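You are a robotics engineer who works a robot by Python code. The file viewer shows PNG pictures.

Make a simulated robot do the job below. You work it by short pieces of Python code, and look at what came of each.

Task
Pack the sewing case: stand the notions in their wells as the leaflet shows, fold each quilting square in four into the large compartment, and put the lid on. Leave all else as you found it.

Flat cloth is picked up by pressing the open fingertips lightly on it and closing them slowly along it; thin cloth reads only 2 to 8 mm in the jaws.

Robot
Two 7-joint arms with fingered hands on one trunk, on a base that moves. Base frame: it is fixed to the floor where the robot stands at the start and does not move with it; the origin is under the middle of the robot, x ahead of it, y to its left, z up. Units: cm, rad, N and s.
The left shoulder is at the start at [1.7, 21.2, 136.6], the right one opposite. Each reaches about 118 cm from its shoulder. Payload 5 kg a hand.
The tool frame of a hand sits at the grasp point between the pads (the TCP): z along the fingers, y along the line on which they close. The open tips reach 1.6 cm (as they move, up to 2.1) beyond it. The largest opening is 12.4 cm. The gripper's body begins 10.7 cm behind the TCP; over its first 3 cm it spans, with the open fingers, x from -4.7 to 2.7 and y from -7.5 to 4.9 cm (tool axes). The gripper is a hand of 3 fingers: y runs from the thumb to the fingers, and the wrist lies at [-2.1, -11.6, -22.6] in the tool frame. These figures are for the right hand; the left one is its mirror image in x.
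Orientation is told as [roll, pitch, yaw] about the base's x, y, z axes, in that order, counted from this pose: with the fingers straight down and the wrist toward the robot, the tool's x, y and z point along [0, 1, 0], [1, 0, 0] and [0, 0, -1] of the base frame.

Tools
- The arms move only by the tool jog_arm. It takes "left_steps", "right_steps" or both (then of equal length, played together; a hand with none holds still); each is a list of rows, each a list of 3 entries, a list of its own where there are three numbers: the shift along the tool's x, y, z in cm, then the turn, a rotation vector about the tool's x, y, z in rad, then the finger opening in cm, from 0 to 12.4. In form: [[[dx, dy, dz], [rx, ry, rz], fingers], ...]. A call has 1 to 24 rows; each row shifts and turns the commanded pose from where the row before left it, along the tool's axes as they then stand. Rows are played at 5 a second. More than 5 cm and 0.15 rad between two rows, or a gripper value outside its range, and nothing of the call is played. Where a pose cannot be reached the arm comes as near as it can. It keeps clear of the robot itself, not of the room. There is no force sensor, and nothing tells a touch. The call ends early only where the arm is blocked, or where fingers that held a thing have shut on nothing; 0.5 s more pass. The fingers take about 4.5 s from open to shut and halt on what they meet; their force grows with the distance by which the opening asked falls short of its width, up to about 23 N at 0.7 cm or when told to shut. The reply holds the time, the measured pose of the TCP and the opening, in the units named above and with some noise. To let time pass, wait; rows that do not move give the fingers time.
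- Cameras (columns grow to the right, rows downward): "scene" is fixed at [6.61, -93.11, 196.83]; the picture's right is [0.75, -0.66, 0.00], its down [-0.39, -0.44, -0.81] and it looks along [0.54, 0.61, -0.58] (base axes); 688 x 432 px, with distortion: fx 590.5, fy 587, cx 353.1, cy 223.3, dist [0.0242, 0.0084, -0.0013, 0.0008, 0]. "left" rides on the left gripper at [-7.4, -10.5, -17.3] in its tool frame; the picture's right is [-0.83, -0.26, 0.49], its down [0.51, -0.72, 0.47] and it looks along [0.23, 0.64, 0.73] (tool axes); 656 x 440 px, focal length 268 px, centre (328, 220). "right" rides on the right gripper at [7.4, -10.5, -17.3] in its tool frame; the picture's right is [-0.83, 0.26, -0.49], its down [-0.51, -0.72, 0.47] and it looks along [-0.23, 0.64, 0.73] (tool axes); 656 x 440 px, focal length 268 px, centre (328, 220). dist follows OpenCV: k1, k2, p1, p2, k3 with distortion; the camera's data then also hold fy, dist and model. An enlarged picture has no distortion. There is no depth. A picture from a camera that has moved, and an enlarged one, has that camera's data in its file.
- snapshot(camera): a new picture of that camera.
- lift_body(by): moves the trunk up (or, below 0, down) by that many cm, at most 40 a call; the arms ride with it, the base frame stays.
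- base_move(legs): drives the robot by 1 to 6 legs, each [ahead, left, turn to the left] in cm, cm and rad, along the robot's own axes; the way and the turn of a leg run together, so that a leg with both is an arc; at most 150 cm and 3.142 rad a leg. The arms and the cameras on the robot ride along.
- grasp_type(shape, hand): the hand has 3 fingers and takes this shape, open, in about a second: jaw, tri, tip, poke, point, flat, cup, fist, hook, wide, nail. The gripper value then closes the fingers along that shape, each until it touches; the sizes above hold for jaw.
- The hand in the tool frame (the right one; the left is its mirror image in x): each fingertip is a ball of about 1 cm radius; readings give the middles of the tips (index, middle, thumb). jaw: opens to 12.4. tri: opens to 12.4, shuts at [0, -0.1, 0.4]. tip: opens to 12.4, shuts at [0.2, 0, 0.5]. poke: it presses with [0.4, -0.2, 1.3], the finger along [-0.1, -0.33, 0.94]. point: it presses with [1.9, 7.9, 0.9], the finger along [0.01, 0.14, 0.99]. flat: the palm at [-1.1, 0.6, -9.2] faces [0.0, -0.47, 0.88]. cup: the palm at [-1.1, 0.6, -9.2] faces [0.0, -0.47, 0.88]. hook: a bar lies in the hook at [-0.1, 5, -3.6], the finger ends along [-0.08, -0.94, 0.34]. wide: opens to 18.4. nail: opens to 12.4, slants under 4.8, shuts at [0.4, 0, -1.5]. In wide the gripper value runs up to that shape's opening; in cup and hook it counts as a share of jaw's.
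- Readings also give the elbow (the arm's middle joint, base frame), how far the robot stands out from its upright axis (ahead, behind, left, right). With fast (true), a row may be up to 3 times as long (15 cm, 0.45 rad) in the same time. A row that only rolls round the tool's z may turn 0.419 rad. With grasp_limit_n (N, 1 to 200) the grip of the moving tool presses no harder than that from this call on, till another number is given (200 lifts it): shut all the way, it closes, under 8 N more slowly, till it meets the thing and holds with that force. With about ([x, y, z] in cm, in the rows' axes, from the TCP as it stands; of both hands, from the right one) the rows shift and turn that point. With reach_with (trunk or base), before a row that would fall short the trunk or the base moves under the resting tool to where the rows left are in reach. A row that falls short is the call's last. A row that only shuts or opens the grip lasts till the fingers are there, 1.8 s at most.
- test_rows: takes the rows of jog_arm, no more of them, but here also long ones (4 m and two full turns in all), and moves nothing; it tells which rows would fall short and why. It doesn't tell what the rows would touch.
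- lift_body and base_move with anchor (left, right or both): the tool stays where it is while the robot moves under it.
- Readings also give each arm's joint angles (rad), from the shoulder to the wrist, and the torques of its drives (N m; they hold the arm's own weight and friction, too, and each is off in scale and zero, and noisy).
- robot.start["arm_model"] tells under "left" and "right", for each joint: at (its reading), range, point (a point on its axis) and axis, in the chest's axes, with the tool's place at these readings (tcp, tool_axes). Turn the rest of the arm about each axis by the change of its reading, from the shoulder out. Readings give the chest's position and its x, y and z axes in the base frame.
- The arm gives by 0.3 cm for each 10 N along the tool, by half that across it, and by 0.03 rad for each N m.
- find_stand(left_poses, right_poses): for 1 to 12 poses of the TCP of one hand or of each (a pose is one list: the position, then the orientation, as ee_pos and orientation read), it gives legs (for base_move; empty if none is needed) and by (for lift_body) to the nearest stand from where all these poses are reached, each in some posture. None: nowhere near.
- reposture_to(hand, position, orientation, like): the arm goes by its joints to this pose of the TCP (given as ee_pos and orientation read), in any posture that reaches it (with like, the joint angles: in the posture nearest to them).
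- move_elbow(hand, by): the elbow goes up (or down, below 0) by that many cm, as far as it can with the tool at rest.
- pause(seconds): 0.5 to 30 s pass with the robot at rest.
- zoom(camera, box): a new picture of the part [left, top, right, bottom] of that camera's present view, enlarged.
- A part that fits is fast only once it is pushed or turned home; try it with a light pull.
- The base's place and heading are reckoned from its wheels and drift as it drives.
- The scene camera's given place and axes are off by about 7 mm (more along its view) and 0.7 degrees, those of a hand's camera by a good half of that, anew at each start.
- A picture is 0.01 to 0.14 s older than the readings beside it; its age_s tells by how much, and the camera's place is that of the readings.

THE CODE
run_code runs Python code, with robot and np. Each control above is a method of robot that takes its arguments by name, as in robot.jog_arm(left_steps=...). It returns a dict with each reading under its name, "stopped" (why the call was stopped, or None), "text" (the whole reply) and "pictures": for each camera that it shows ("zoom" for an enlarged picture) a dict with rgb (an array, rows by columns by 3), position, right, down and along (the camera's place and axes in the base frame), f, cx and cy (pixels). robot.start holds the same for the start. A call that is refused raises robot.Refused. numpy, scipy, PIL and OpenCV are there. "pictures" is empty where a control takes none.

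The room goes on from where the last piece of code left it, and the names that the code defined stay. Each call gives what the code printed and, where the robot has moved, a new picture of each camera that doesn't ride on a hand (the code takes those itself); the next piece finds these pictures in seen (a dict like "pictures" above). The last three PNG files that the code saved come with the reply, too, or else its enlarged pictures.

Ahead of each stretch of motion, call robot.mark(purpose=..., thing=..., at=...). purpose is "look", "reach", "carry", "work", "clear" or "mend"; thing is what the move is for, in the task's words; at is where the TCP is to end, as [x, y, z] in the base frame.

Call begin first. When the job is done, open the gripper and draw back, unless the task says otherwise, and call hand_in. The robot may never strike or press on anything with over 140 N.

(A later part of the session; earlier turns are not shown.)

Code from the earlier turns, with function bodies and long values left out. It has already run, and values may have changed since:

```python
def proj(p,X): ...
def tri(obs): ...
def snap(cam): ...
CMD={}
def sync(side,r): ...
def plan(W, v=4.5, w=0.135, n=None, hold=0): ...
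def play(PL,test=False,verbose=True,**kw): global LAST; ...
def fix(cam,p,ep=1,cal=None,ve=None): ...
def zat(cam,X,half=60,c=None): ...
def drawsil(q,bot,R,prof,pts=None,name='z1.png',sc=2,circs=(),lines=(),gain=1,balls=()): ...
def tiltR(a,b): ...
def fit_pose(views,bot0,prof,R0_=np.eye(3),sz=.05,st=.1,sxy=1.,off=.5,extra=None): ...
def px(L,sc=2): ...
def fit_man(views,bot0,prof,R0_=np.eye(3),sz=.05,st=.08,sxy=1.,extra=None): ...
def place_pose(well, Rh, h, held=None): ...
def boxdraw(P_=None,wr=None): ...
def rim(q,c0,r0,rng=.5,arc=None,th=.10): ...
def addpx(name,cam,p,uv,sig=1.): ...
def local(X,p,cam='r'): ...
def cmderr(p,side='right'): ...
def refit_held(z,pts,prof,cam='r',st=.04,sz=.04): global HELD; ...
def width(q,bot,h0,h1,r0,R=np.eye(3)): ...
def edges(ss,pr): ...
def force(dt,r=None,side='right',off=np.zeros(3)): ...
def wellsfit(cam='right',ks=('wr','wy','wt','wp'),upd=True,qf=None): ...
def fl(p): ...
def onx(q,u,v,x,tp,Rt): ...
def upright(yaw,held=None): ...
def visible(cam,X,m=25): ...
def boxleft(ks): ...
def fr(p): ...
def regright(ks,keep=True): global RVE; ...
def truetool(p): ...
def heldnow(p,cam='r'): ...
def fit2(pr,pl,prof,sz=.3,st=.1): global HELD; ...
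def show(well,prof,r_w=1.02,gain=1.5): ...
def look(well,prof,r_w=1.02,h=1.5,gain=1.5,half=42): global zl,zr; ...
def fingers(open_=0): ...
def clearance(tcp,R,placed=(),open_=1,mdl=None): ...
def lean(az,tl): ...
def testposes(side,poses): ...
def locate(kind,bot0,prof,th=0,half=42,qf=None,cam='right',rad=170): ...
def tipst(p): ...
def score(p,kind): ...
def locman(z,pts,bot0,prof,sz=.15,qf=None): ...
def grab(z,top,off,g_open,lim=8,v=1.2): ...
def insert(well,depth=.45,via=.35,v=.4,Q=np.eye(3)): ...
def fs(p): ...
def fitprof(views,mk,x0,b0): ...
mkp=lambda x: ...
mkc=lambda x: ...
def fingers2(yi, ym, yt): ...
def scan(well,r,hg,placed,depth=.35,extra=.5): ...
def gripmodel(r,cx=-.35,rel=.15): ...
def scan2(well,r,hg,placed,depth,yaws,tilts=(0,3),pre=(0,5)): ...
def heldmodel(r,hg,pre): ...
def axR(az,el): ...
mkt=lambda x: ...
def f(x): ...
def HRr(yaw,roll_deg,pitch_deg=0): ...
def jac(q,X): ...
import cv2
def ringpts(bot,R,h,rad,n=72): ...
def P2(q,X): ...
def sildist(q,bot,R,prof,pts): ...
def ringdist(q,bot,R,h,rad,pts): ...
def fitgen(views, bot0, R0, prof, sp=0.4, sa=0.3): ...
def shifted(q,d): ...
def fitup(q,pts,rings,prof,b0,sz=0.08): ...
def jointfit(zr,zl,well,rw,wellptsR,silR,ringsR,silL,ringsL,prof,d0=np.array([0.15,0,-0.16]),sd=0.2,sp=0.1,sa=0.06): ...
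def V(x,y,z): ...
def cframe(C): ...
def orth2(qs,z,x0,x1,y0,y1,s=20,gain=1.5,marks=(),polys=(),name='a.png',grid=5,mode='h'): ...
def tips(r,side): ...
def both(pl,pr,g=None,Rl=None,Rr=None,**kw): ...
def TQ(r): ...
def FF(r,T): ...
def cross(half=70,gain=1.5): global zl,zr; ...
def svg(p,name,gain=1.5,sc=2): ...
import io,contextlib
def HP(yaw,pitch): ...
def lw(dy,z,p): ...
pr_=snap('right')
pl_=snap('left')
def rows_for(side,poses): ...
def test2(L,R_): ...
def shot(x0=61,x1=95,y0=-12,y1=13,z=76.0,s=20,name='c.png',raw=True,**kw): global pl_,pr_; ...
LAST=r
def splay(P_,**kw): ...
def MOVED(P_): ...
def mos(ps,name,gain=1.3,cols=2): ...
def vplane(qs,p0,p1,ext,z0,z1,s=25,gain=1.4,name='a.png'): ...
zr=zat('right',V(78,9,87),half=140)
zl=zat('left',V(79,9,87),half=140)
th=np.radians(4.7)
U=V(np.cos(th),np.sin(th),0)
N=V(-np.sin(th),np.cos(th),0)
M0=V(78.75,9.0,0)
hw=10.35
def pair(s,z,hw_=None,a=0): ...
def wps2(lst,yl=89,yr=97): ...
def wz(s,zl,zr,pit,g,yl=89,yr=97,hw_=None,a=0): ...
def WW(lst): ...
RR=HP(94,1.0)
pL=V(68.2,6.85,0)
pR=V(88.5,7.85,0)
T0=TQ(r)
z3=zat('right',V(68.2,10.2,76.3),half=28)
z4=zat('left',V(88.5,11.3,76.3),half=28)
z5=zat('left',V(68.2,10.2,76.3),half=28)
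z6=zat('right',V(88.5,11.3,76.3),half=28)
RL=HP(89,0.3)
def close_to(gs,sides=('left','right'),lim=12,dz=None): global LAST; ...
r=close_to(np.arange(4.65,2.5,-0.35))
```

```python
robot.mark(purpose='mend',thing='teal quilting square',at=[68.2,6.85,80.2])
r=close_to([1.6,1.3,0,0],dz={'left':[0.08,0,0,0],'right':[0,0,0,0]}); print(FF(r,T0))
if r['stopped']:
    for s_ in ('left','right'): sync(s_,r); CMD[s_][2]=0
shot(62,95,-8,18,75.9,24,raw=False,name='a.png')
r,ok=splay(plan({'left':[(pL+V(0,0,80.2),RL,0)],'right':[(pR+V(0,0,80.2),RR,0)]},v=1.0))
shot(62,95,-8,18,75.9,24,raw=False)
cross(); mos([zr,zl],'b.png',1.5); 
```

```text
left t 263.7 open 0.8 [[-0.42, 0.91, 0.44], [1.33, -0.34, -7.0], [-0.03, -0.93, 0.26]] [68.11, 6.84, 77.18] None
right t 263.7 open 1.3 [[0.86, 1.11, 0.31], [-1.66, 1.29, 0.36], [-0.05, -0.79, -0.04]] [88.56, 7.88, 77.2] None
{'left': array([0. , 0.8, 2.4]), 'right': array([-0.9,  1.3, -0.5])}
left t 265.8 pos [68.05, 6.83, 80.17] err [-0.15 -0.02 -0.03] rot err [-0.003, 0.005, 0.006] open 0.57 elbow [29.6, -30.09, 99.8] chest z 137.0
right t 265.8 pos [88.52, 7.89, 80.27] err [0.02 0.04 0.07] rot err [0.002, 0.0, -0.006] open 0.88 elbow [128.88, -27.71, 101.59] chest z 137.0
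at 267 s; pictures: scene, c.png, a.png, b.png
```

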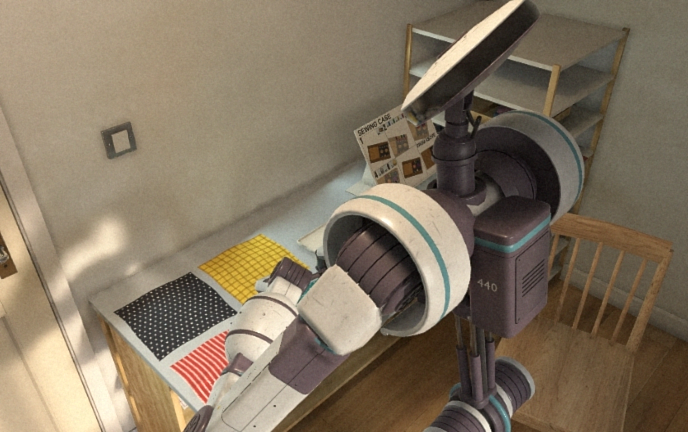

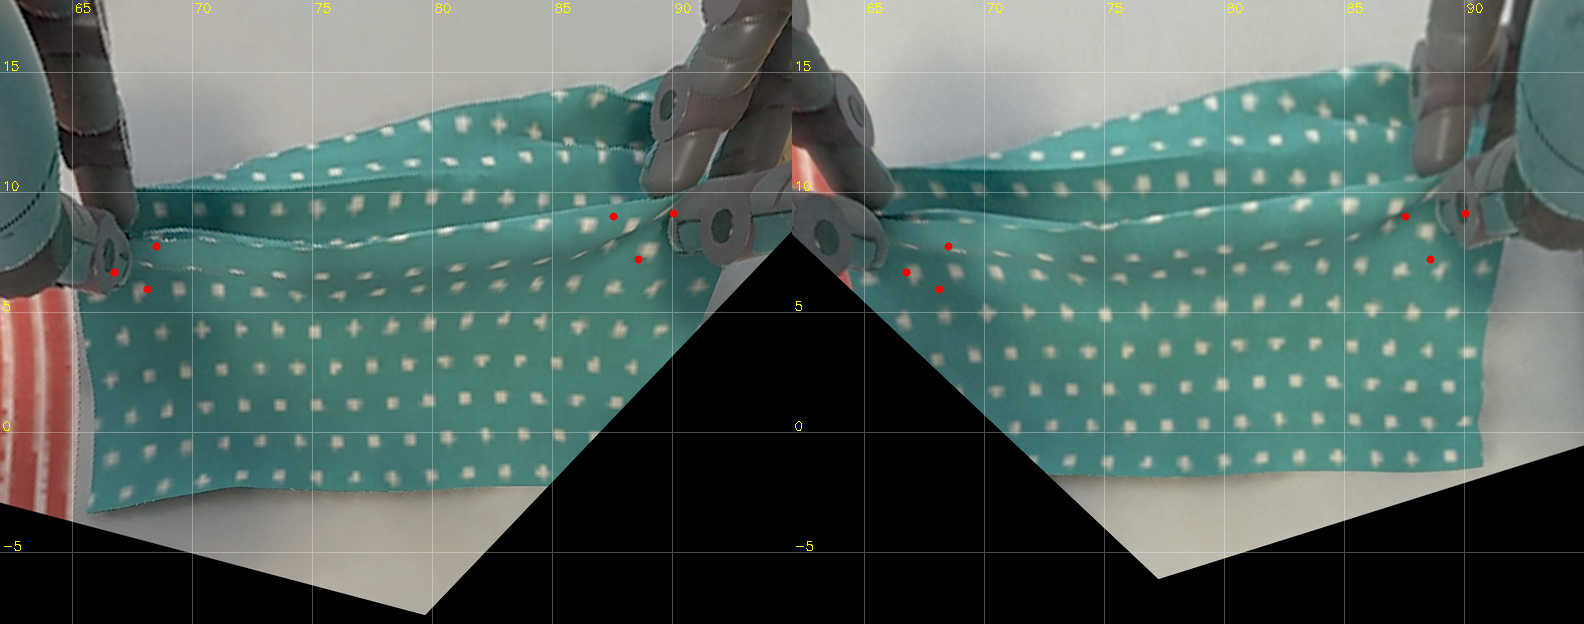

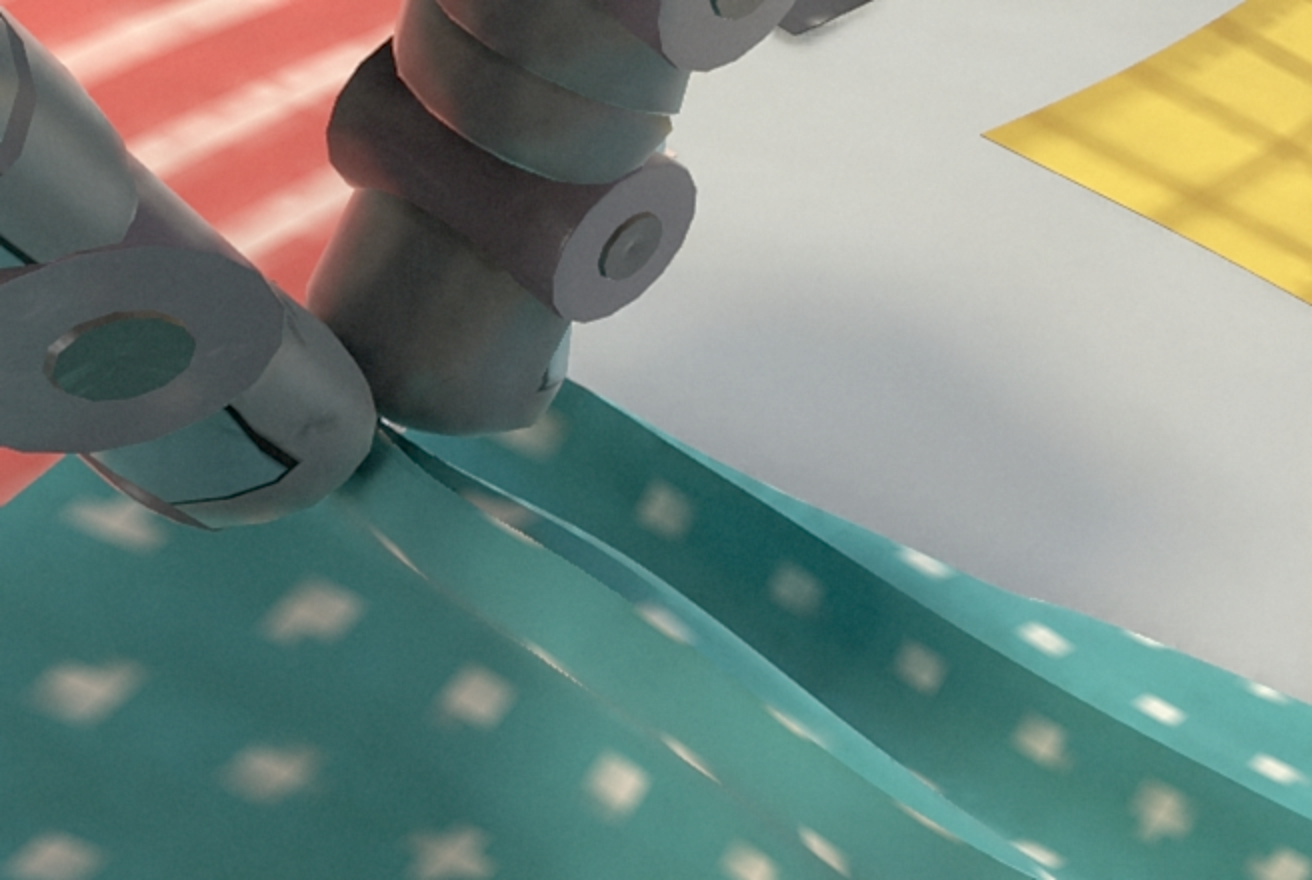

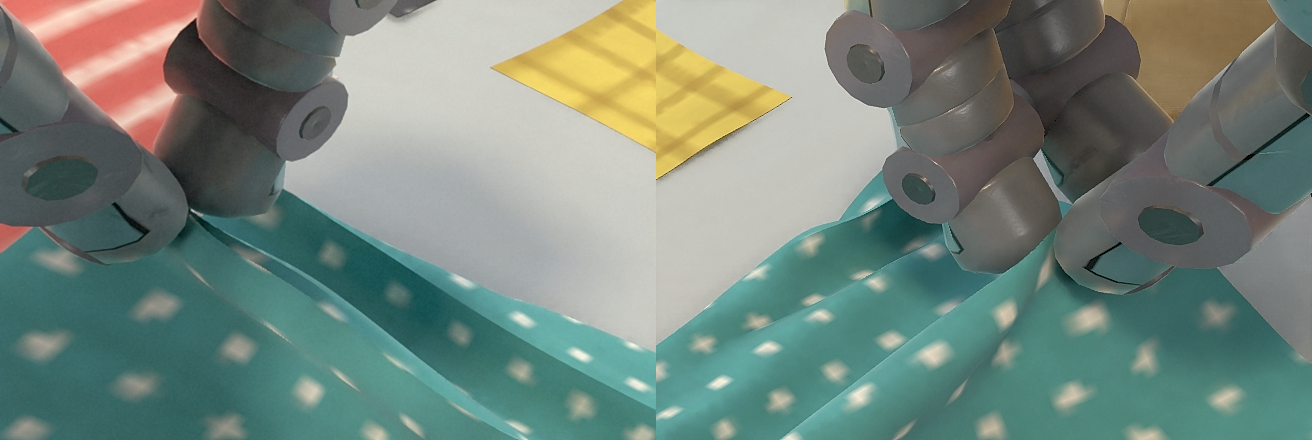

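```python
def setframe(pl,pr):
    global M0,U,N,hw,th
    M0=(pl+pr)/2*V(1,1,0); d=(pr-pl)*V(1,1,0); hw=np.linalg.norm(d)/2; U=d/(2*hw); N=V(-U[1],U[0],0); th=np.arctan2(U[1],U[0])
def tplay(P_,**kw):
    buf=io.StringIO()
    with contextlib.redirect_stdout(buf): play(P_,test=True)
    if 'every row is in reach' in buf.getvalue(): return splay(P_,**kw)
    print(buf.getvalue()); return LAST,False
setframe(pL,pR)
th=np.radians(4.5); U=V(np.cos(th),np.sin(th),0); N=V(-U[1],U[0],0); M0=V(78.8,7.35,0)
W=WW([wz(-1.5,85,85,0,0,90,95),wz(-6.5,91.0,91.0,-8,0,91,96)])
robot.mark(purpose='work',thing='teal quilting square',at=list(W['left'][-1][0]))
r,ok=tplay(plan(W,v=1.8))
zr=zat('right',V(78,1,84),half=130); zl=zat('left',V(79,1,84),half=130)
mos([zl,zr],'b.png')
zr1=zat('right',V(67,0,79),half=50); zl1=zat('left',V(67,0,79),half=50)
zr2=zat('right',V(91,2,79),half=50); zl2=zat('left',V(91,2,79),half=50)
mos([zl1,zr1,zl2,zr2],'a.png')
```

```text
left t 269.5 pos [69.16, 0.1, 91.01] err [-0.02  0.03  0.01] rot err [0.002, 0.004, 0.008] open 0.6 elbow [30.11, -27.51, 100.61] chest z 137.01
right t 269.5 pos [89.49, 1.67, 90.98] err [ 0.05  0.   -0.02] rot err [0.002, -0.002, -0.005] open 0.85 elbow [131.2, -25.2, 104.91] chest z 137.01
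at 271 s; pictures: scene, b.png, a.png
```

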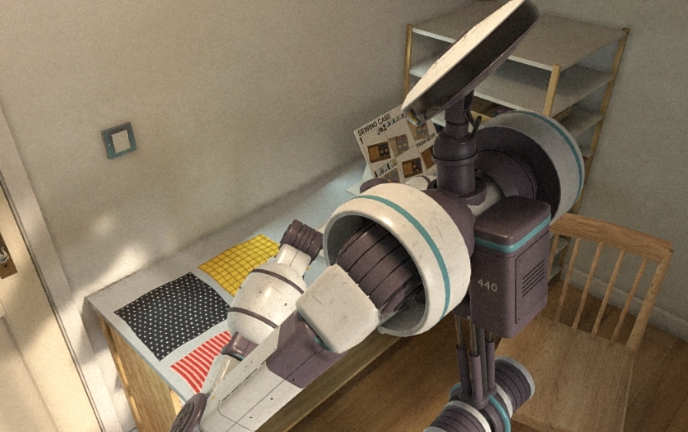

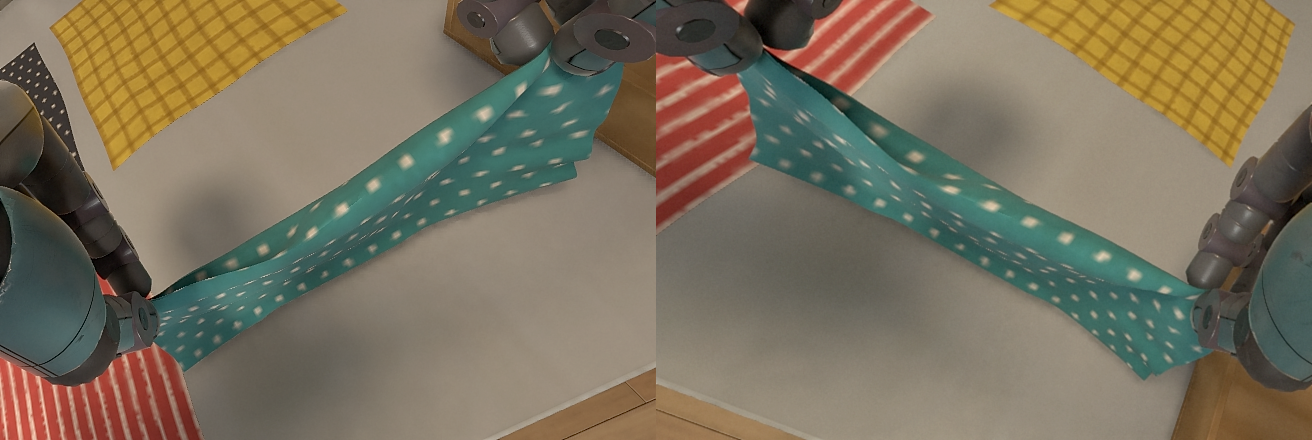

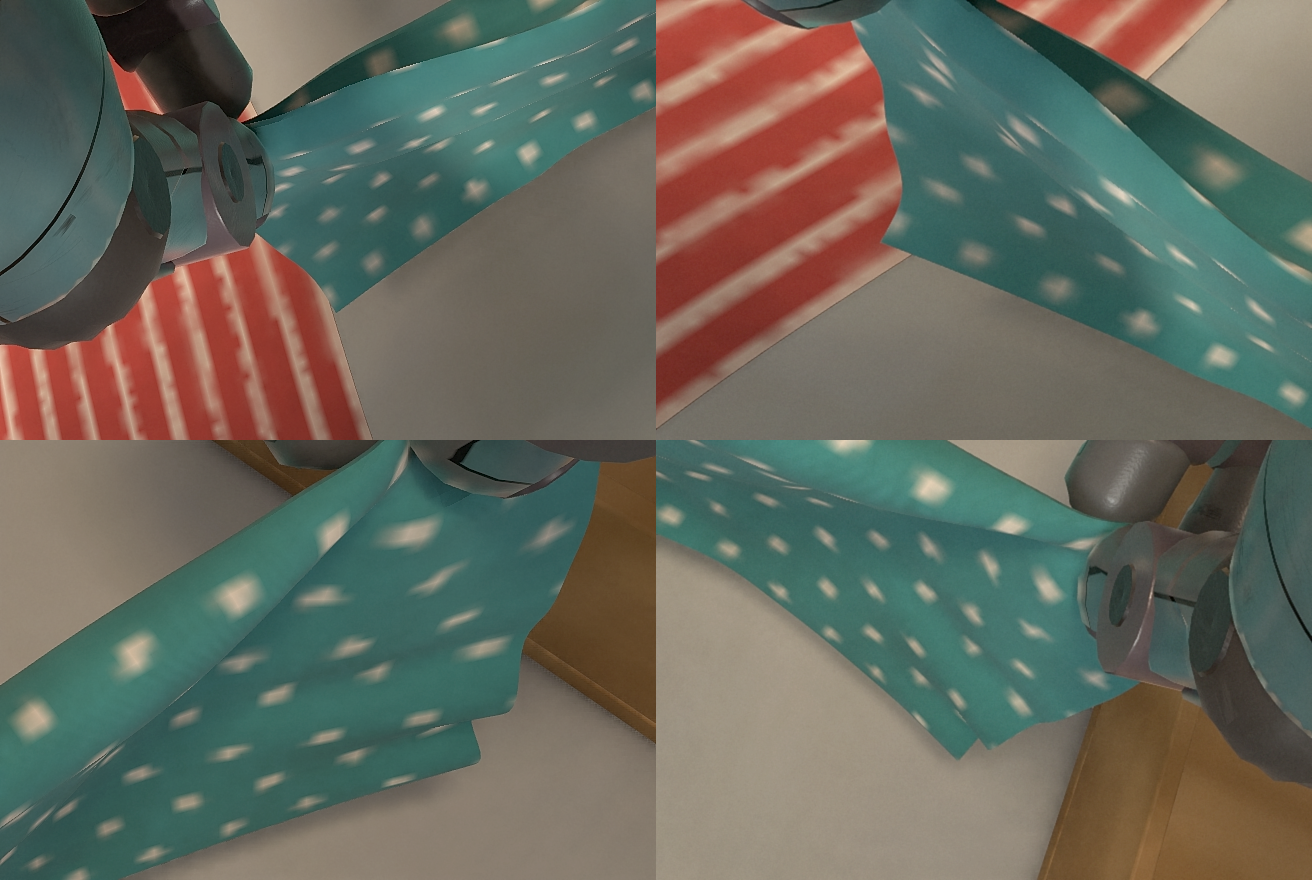

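```python
L1,R1,L2,R2=fix('l',zl1),fix('r',zr1),fix('l',zl2),fix('r',zr2)
print(tri([(L1,336,312),(R1,882-656,242)]))
print(tri([(L2,480,762-440),(R2,959-656,759-440)]))
```

```text
(array([66.41, -1.85, 79.5 ]), [0.37, 0.37])
(array([91.25, -1.09, 79.79]), [0.46, 0.46])
at 271 s; pictures: none, as the robot has not moved
```

```python
W=WW([wz(-6.2,88.2,88.2,-8,0,91,96),wz(-3.0,85.4,85.4,-10,0,91,96),wz(3.6,79.6,79.6,-15,0,91,96),wz(5.4,78.4,78.4,-15,0,91,96)])
robot.mark(purpose='work',thing='teal quilting square',at=list(W['left'][-1][0]))
r,ok=tplay(plan(W,v=[1.4,1.4,1.7,1.1]))
shot(62,97,-6,20,76.0,24)
```

```text
left t 274.5 pos [68.15, 11.9, 78.4] err [-0.1  -0.04  0.  ] rot err [0.002, 0.003, 0.003] open 0.6 elbow [34.1, -23.79, 99.79] chest z 137.04
right t 274.5 pos [88.6, 13.58, 78.4] err [0.09 0.05 0.  ] rot err [0.002, -0.005, -0.0] open 0.85 elbow [124.91, -20.28, 102.0] chest z 137.04
at 275 s; pictures: scene, a.png, b.png, c.png
```

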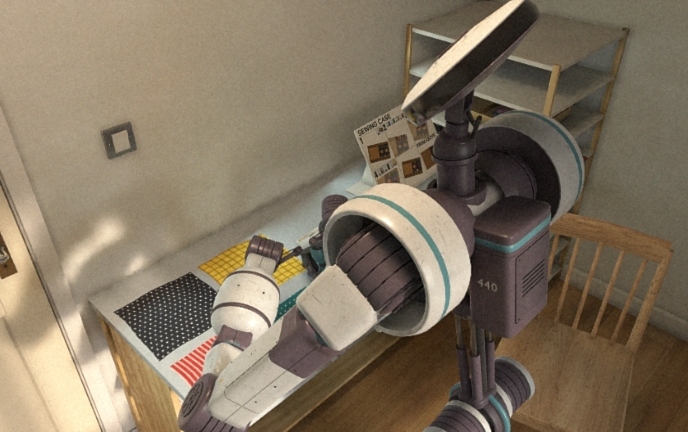

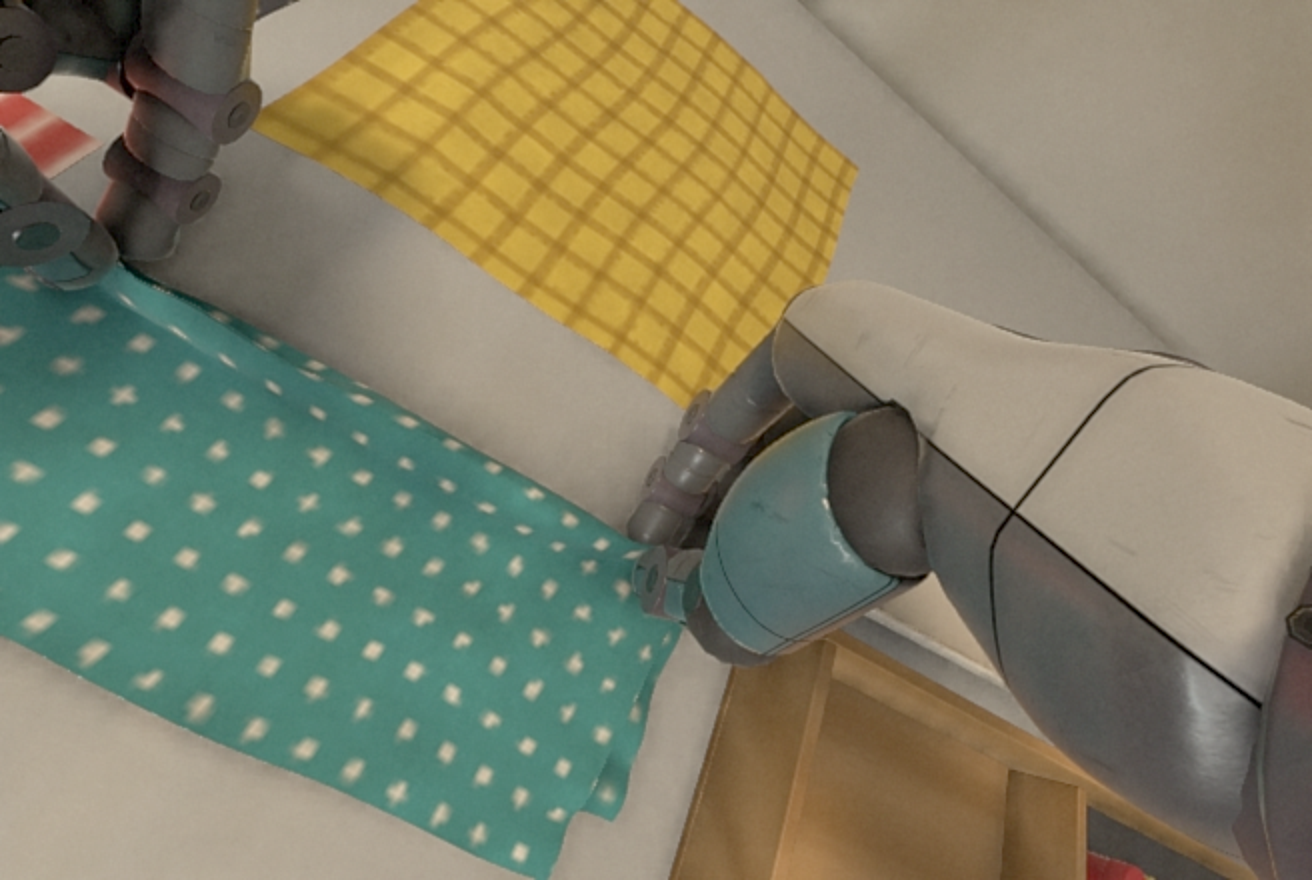

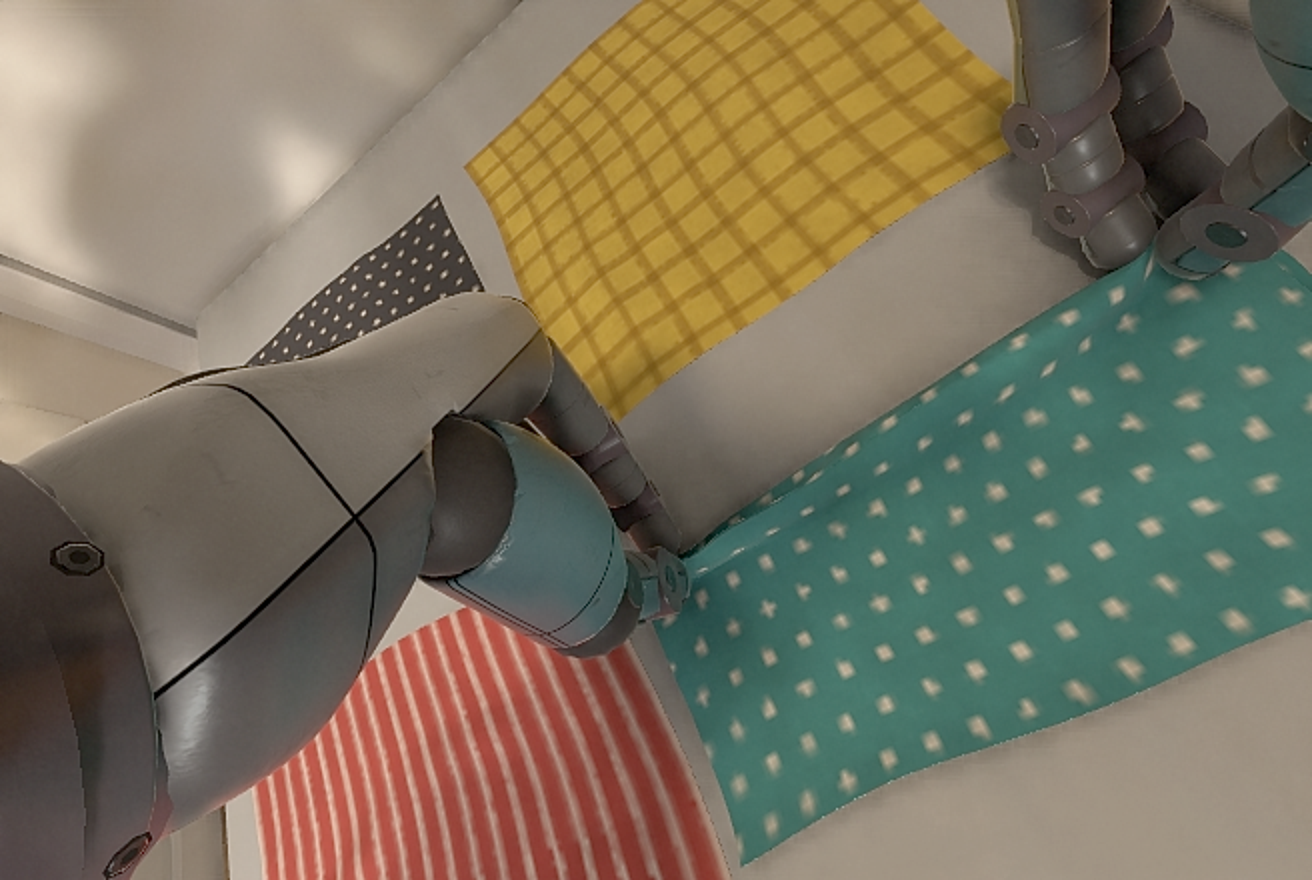

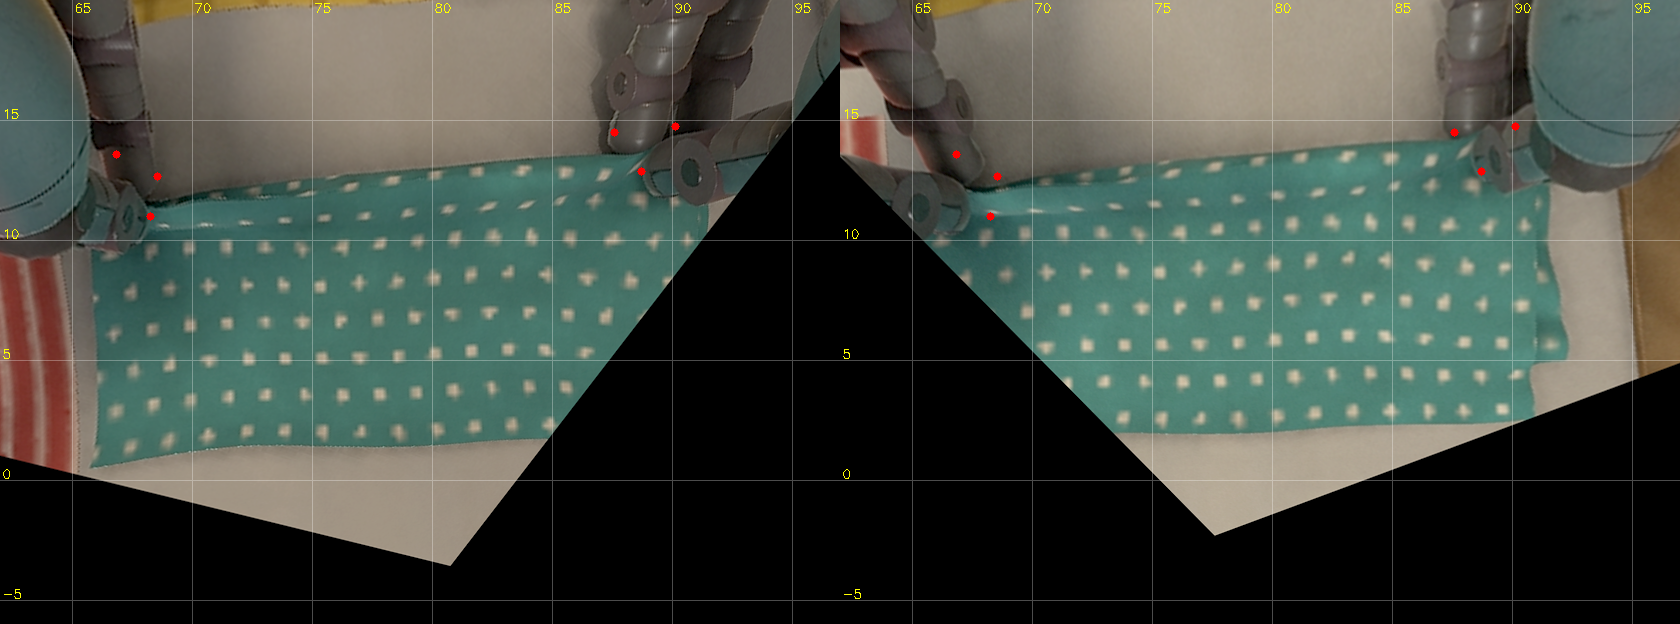

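```python
z1=zat('left',V(66.5,6,76),half=75); z2=zat('right',V(91,8,76),half=75)
z3=zat('right',V(69,11,77),half=50); z4=zat('left',V(88,12,77),half=50)
mos([z1,z2,z3,z4],'a.png',1.5)
# stereo height of the top layer from the dots
def dots(q,x0,x1,y0,y1,z=76.0,s=24):
    xs=np.arange(x0,x1,1/s)+0.5/s; ys=np.arange(y1,y0,-1/s)-0.5/s
    X,Y=np.meshgrid(xs,ys); P=np.stack([X.ravel(),Y.ravel(),np.full(X.size,z)],1)
    uv=np.array(proj(q,P)).reshape(X.shape+(2,)).astype(np.float32)
    im=cv2.remap(np.ascontiguousarray(q['rgb']),uv[...,0],uv[...,1],cv2.INTER_CUBIC).astype(np.float32)
    R_=cv2.GaussianBlur(im[...,0],(0,0),2); bg=cv2.medianBlur(R_.astype(np.uint8),31).astype(np.float32)
    m=((R_-bg)>30).astype(np.uint8); n,lab,st,cen=cv2.connectedComponentsWithStats(m)
    return np.array([[x0+c[0]/s,y1-c[1]/s,z] for c,s_ in zip(cen[1:],st[1:]) if 25<s_[4]<500])
ql,qr=fix('l',pl_),fix('r',pr_)
Dl=dots(ql,66,91,0,14); Dr=dots(qr,66,91,0,14)
out=[]
for d in Dl:
    e=np.linalg.norm((Dr-d-V(0,0.55,0))[:,:2]*[1,1.5],axis=1); j=e.argmin()
    if e[j]<0.75:
        X,res=tri([(ql,*proj(ql,d)[0]),(qr,*proj(qr,Dr[j])[0])]); out.append(X)
out=np.array(out)
for x0 in (70,74,78,82):
    o=out[(out[:,0]>=x0)&(out[:,0]<x0+3.2)]; o=o[o[:,1].argsort()]
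    print(x0,[(round(a[1],1),round(a[2],2)) for a in o])
```

```text
70 [(np.float64(3.8), np.float64(75.9)), (np.float64(3.8), np.float64(76.05)), (np.float64(5.3), np.float64(76.3)), (np.float64(5.4), np.float64(76.07)), (np.float64(6.8), np.float64(76.1)), (np.float64(6.9), np.float64(76.0)), (np.float64(8.4), np.float64(76.03)), (np.float64(8.4), np.float64(75.98)), (np.float64(10.0), np.float64(76.19)), (np.float64(10.0), np.float64(76.24)), (np.float64(10.7), np.float64(77.14)), (np.float64(10.8), np.float64(77.16))]
74 [(np.float64(2.3), np.float64(75.88)), (np.float64(2.3), np.float64(75.98)), (np.float64(3.8), np.float64(75.82)), (np.float64(3.8), np.float64(75.9)), (np.float64(5.4), np.float64(75.86)), (np.float64(5.4), np.float64(75.85)), (np.float64(6.9), np.float64(75.97)), (np.float64(7.0), np.float64(75.95)), (np.float64(8.4), np.float64(75.93)), (np.float64(8.5), np.float64(75.9)), (np.float64(9.9), np.float64(76.22)), (np.float64(10.0), np.float64(76.2)), (np.float64(11.0), np.float64(77.18)), (np.float64(11.0), np.float64(77.27)), (np.float64(12.4), np.float64(76.88))]
78 [(np.float64(2.3), np.float64(75.84)), (np.float64(2.4), np.float64(75.73)), (np.float64(3.9), np.float64(75.69)), (np.float64(4.0), np.float64(75.61)), (np.float64(5.5), np.float64(75.84)), (np.float64(5.6), np.float64(75.79)), (np.float64(7.1), np.float64(75.93)), (np.float64(7.2), np.float64(75.91)), (np.float64(8.6), np.float64(75.86)), (np.float64(8.7), np.float64(75.81)), (np.float64(10.2), np.float64(76.29)), (np.float64(10.3), np.float64(76.31)), (np.float64(11.1), np.float64(77.37)), (np.float64(11.3), np.float64(77.46)), (np.float64(12.1), np.float64(78.25)), (np.float64(12.3), np.float64(78.24))]
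82 [(np.float64(2.5), np.float64(75.48)), (np.float64(2.5), np.float64(75.54)), (np.float64(4.1), np.float64(75.68)), (np.float64(4.1), np.float64(75.54)), (np.float64(5.7), np.float64(75.71)), (np.float64(5.7), np.float64(75.75)), (np.float64(7.3), np.float64(75.91)), (np.float64(7.3), np.float64(76.03)), (np.float64(8.9), np.float64(75.93)), (np.float64(9.0), np.float64(75.82)), (np.float64(10.4), np.float64(76.21)), (np.float64(10.4), np.float64(76.04)), (np.float64(11.5), np.float64(77.22)), (np.float64(11.8), np.float64(76.84)), (np.float64(12.5), np.float64(78.18)), (np.float64(12.6), np.float64(78.17))]
at 276 s; pictures: a.png
```

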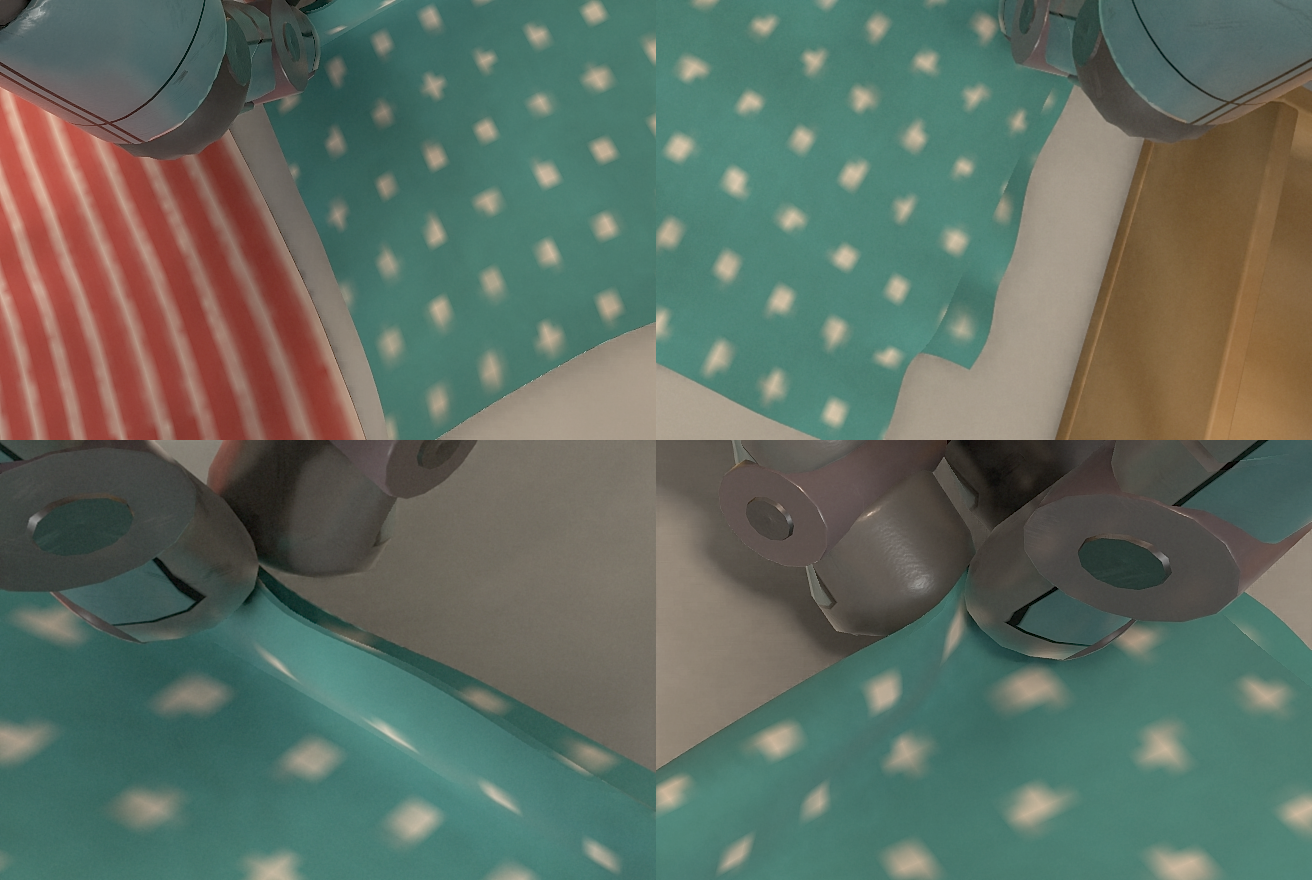

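```python
W=WW([wz(5.0,82,82,-8,0,91,96),wz(5.0,90.0,90.0,0,0,91,96)])
robot.mark(purpose='mend',thing='teal quilting square',at=list(W['left'][-1][0]))
r,ok=tplay(plan(W,v=[1.5,1.9]))
if ok:
    W=WW([wz(4.6,88.2,88.2,2,0,91,96),wz(1.4,85.4,85.4,6,0,91,96),wz(-5.4,79.6,79.6,15,0,91,96),wz(-7.6,78.4,78.4,15,0,91,96)])
    robot.mark(purpose='mend',thing='teal quilting square',at=list(W['left'][-1][0]))
    r,ok=tplay(plan(W,v=[1.2,1.4,1.7,1.1]))
shot(62,97,-6,20,76.0,24)
```

```text
left t 278.5 pos [68.3, 11.56, 89.97] err [ 0.02  0.02 -0.03] rot err [-0.005, -0.0, 0.004] open 0.6 elbow [31.0, -24.3, 101.6] chest z 137.03
right t 278.5 pos [88.6, 13.14, 90.04] err [0.06 0.01 0.04] rot err [-0.004, -0.004, -0.004] open 0.85 elbow [128.51, -21.5, 104.32] chest z 137.03
left t 281.9 pos [69.23, -1.0, 78.46] err [-0.04  0.02  0.06] rot err [-0.002, 0.003, 0.006] open 0.6 elbow [28.58, -39.1, 98.21] chest z 137.04
right t 281.9 pos [89.57, 0.56, 78.43] err [ 0.04 -0.01  0.03] rot err [-0.003, -0.002, -0.006] open 0.85 elbow [132.09, -37.01, 102.29] chest z 137.04
at 282 s; pictures: scene, a.png, b.png, c.png
```

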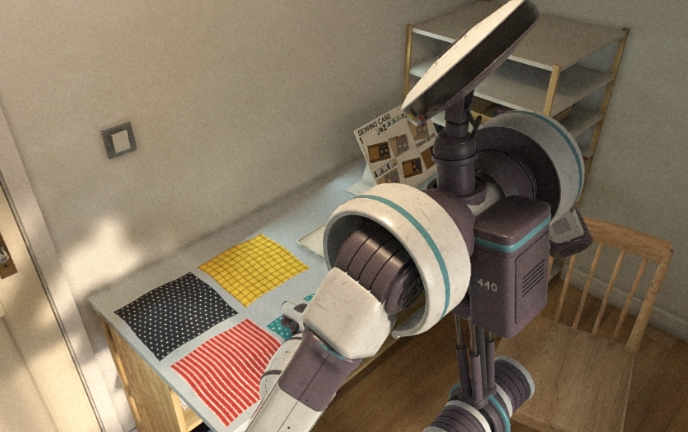

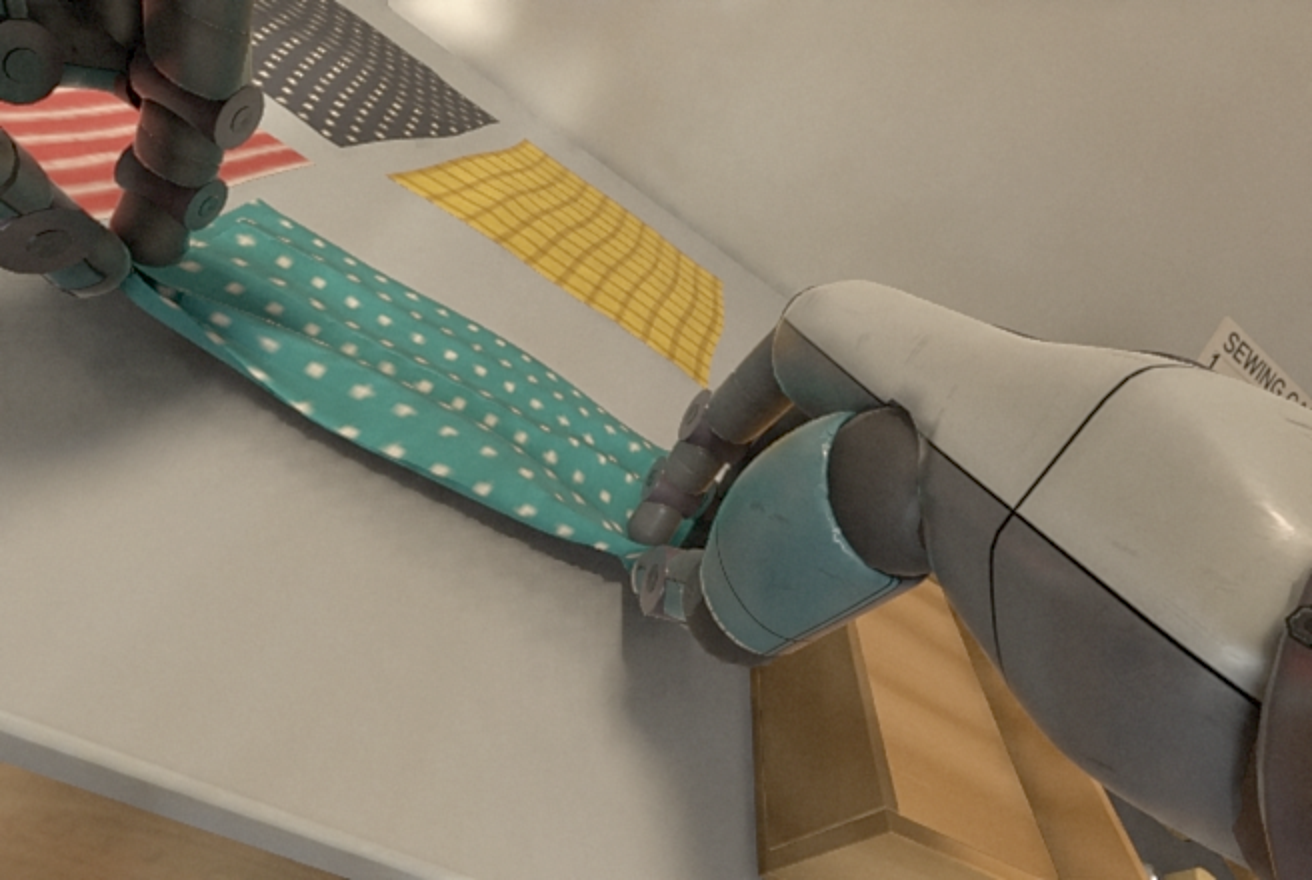

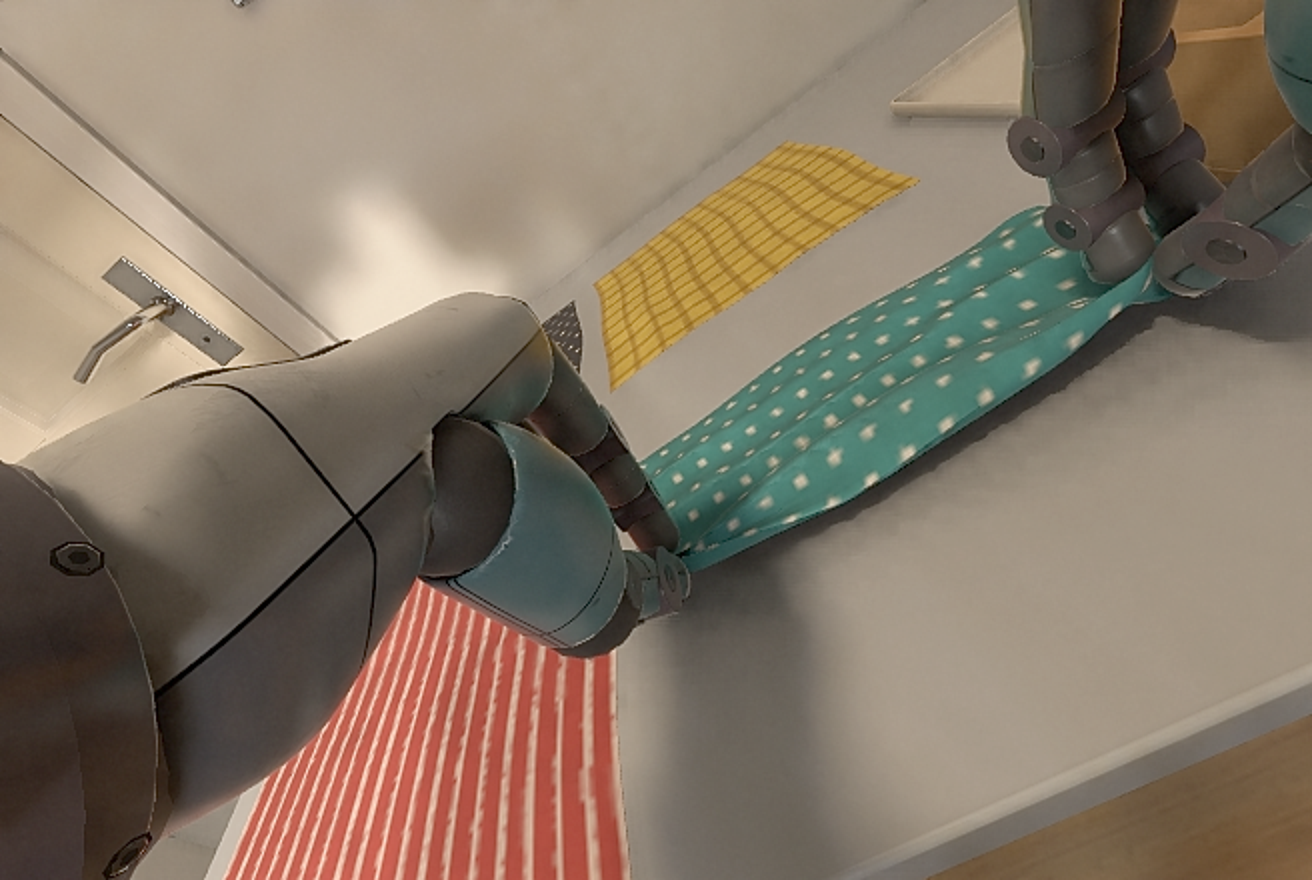

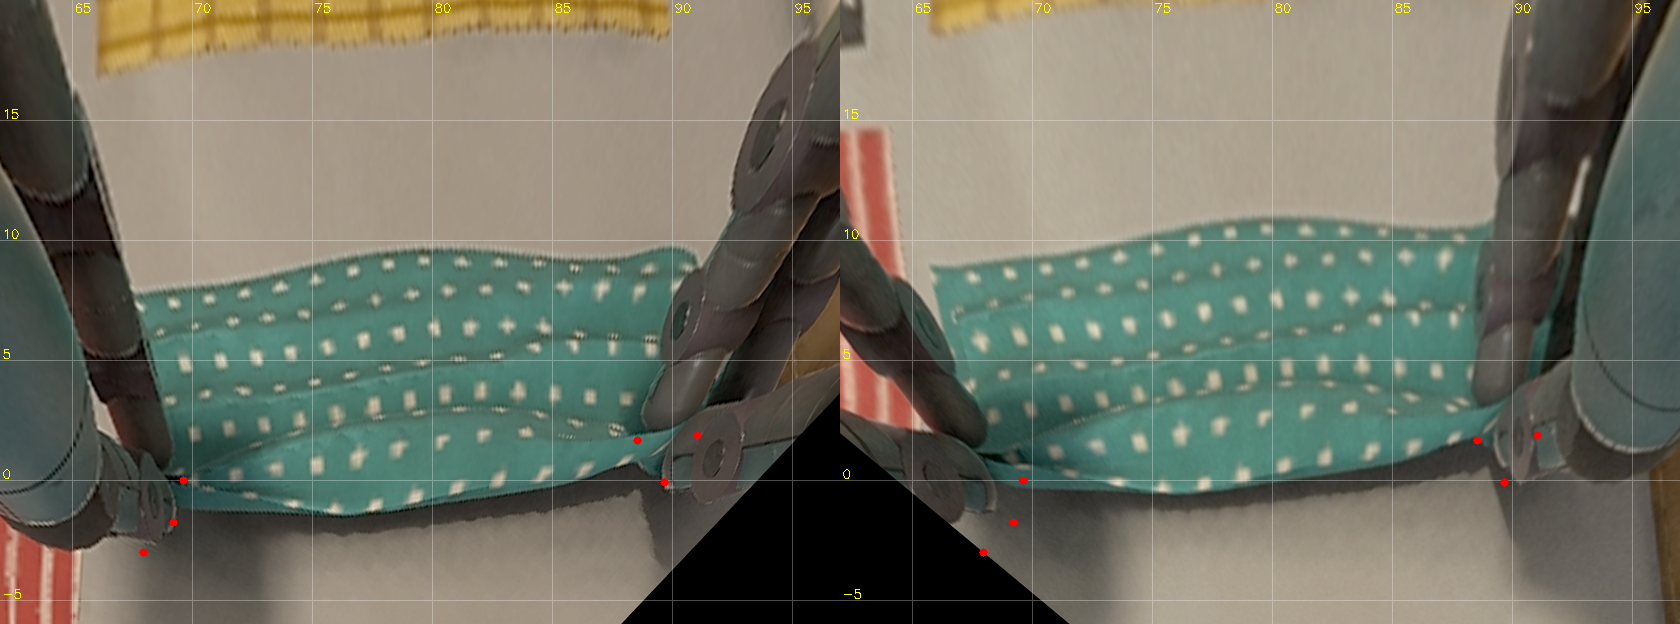

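```python
z1=zat('right',V(69,6,76),half=36); z2=zat('left',V(88,8,76),half=36)
z3=zat('right',V(79,8,76),half=40); z4=zat('left',V(79,8,76),half=40)
mos([z1,z2,z3,z4],'a.png',1.3)
zs=zat('scene',V(70,6,76),half=30); svg(zs,'b.png',1.3)
```

```text
at 286 s; pictures: a.png, b.png
```

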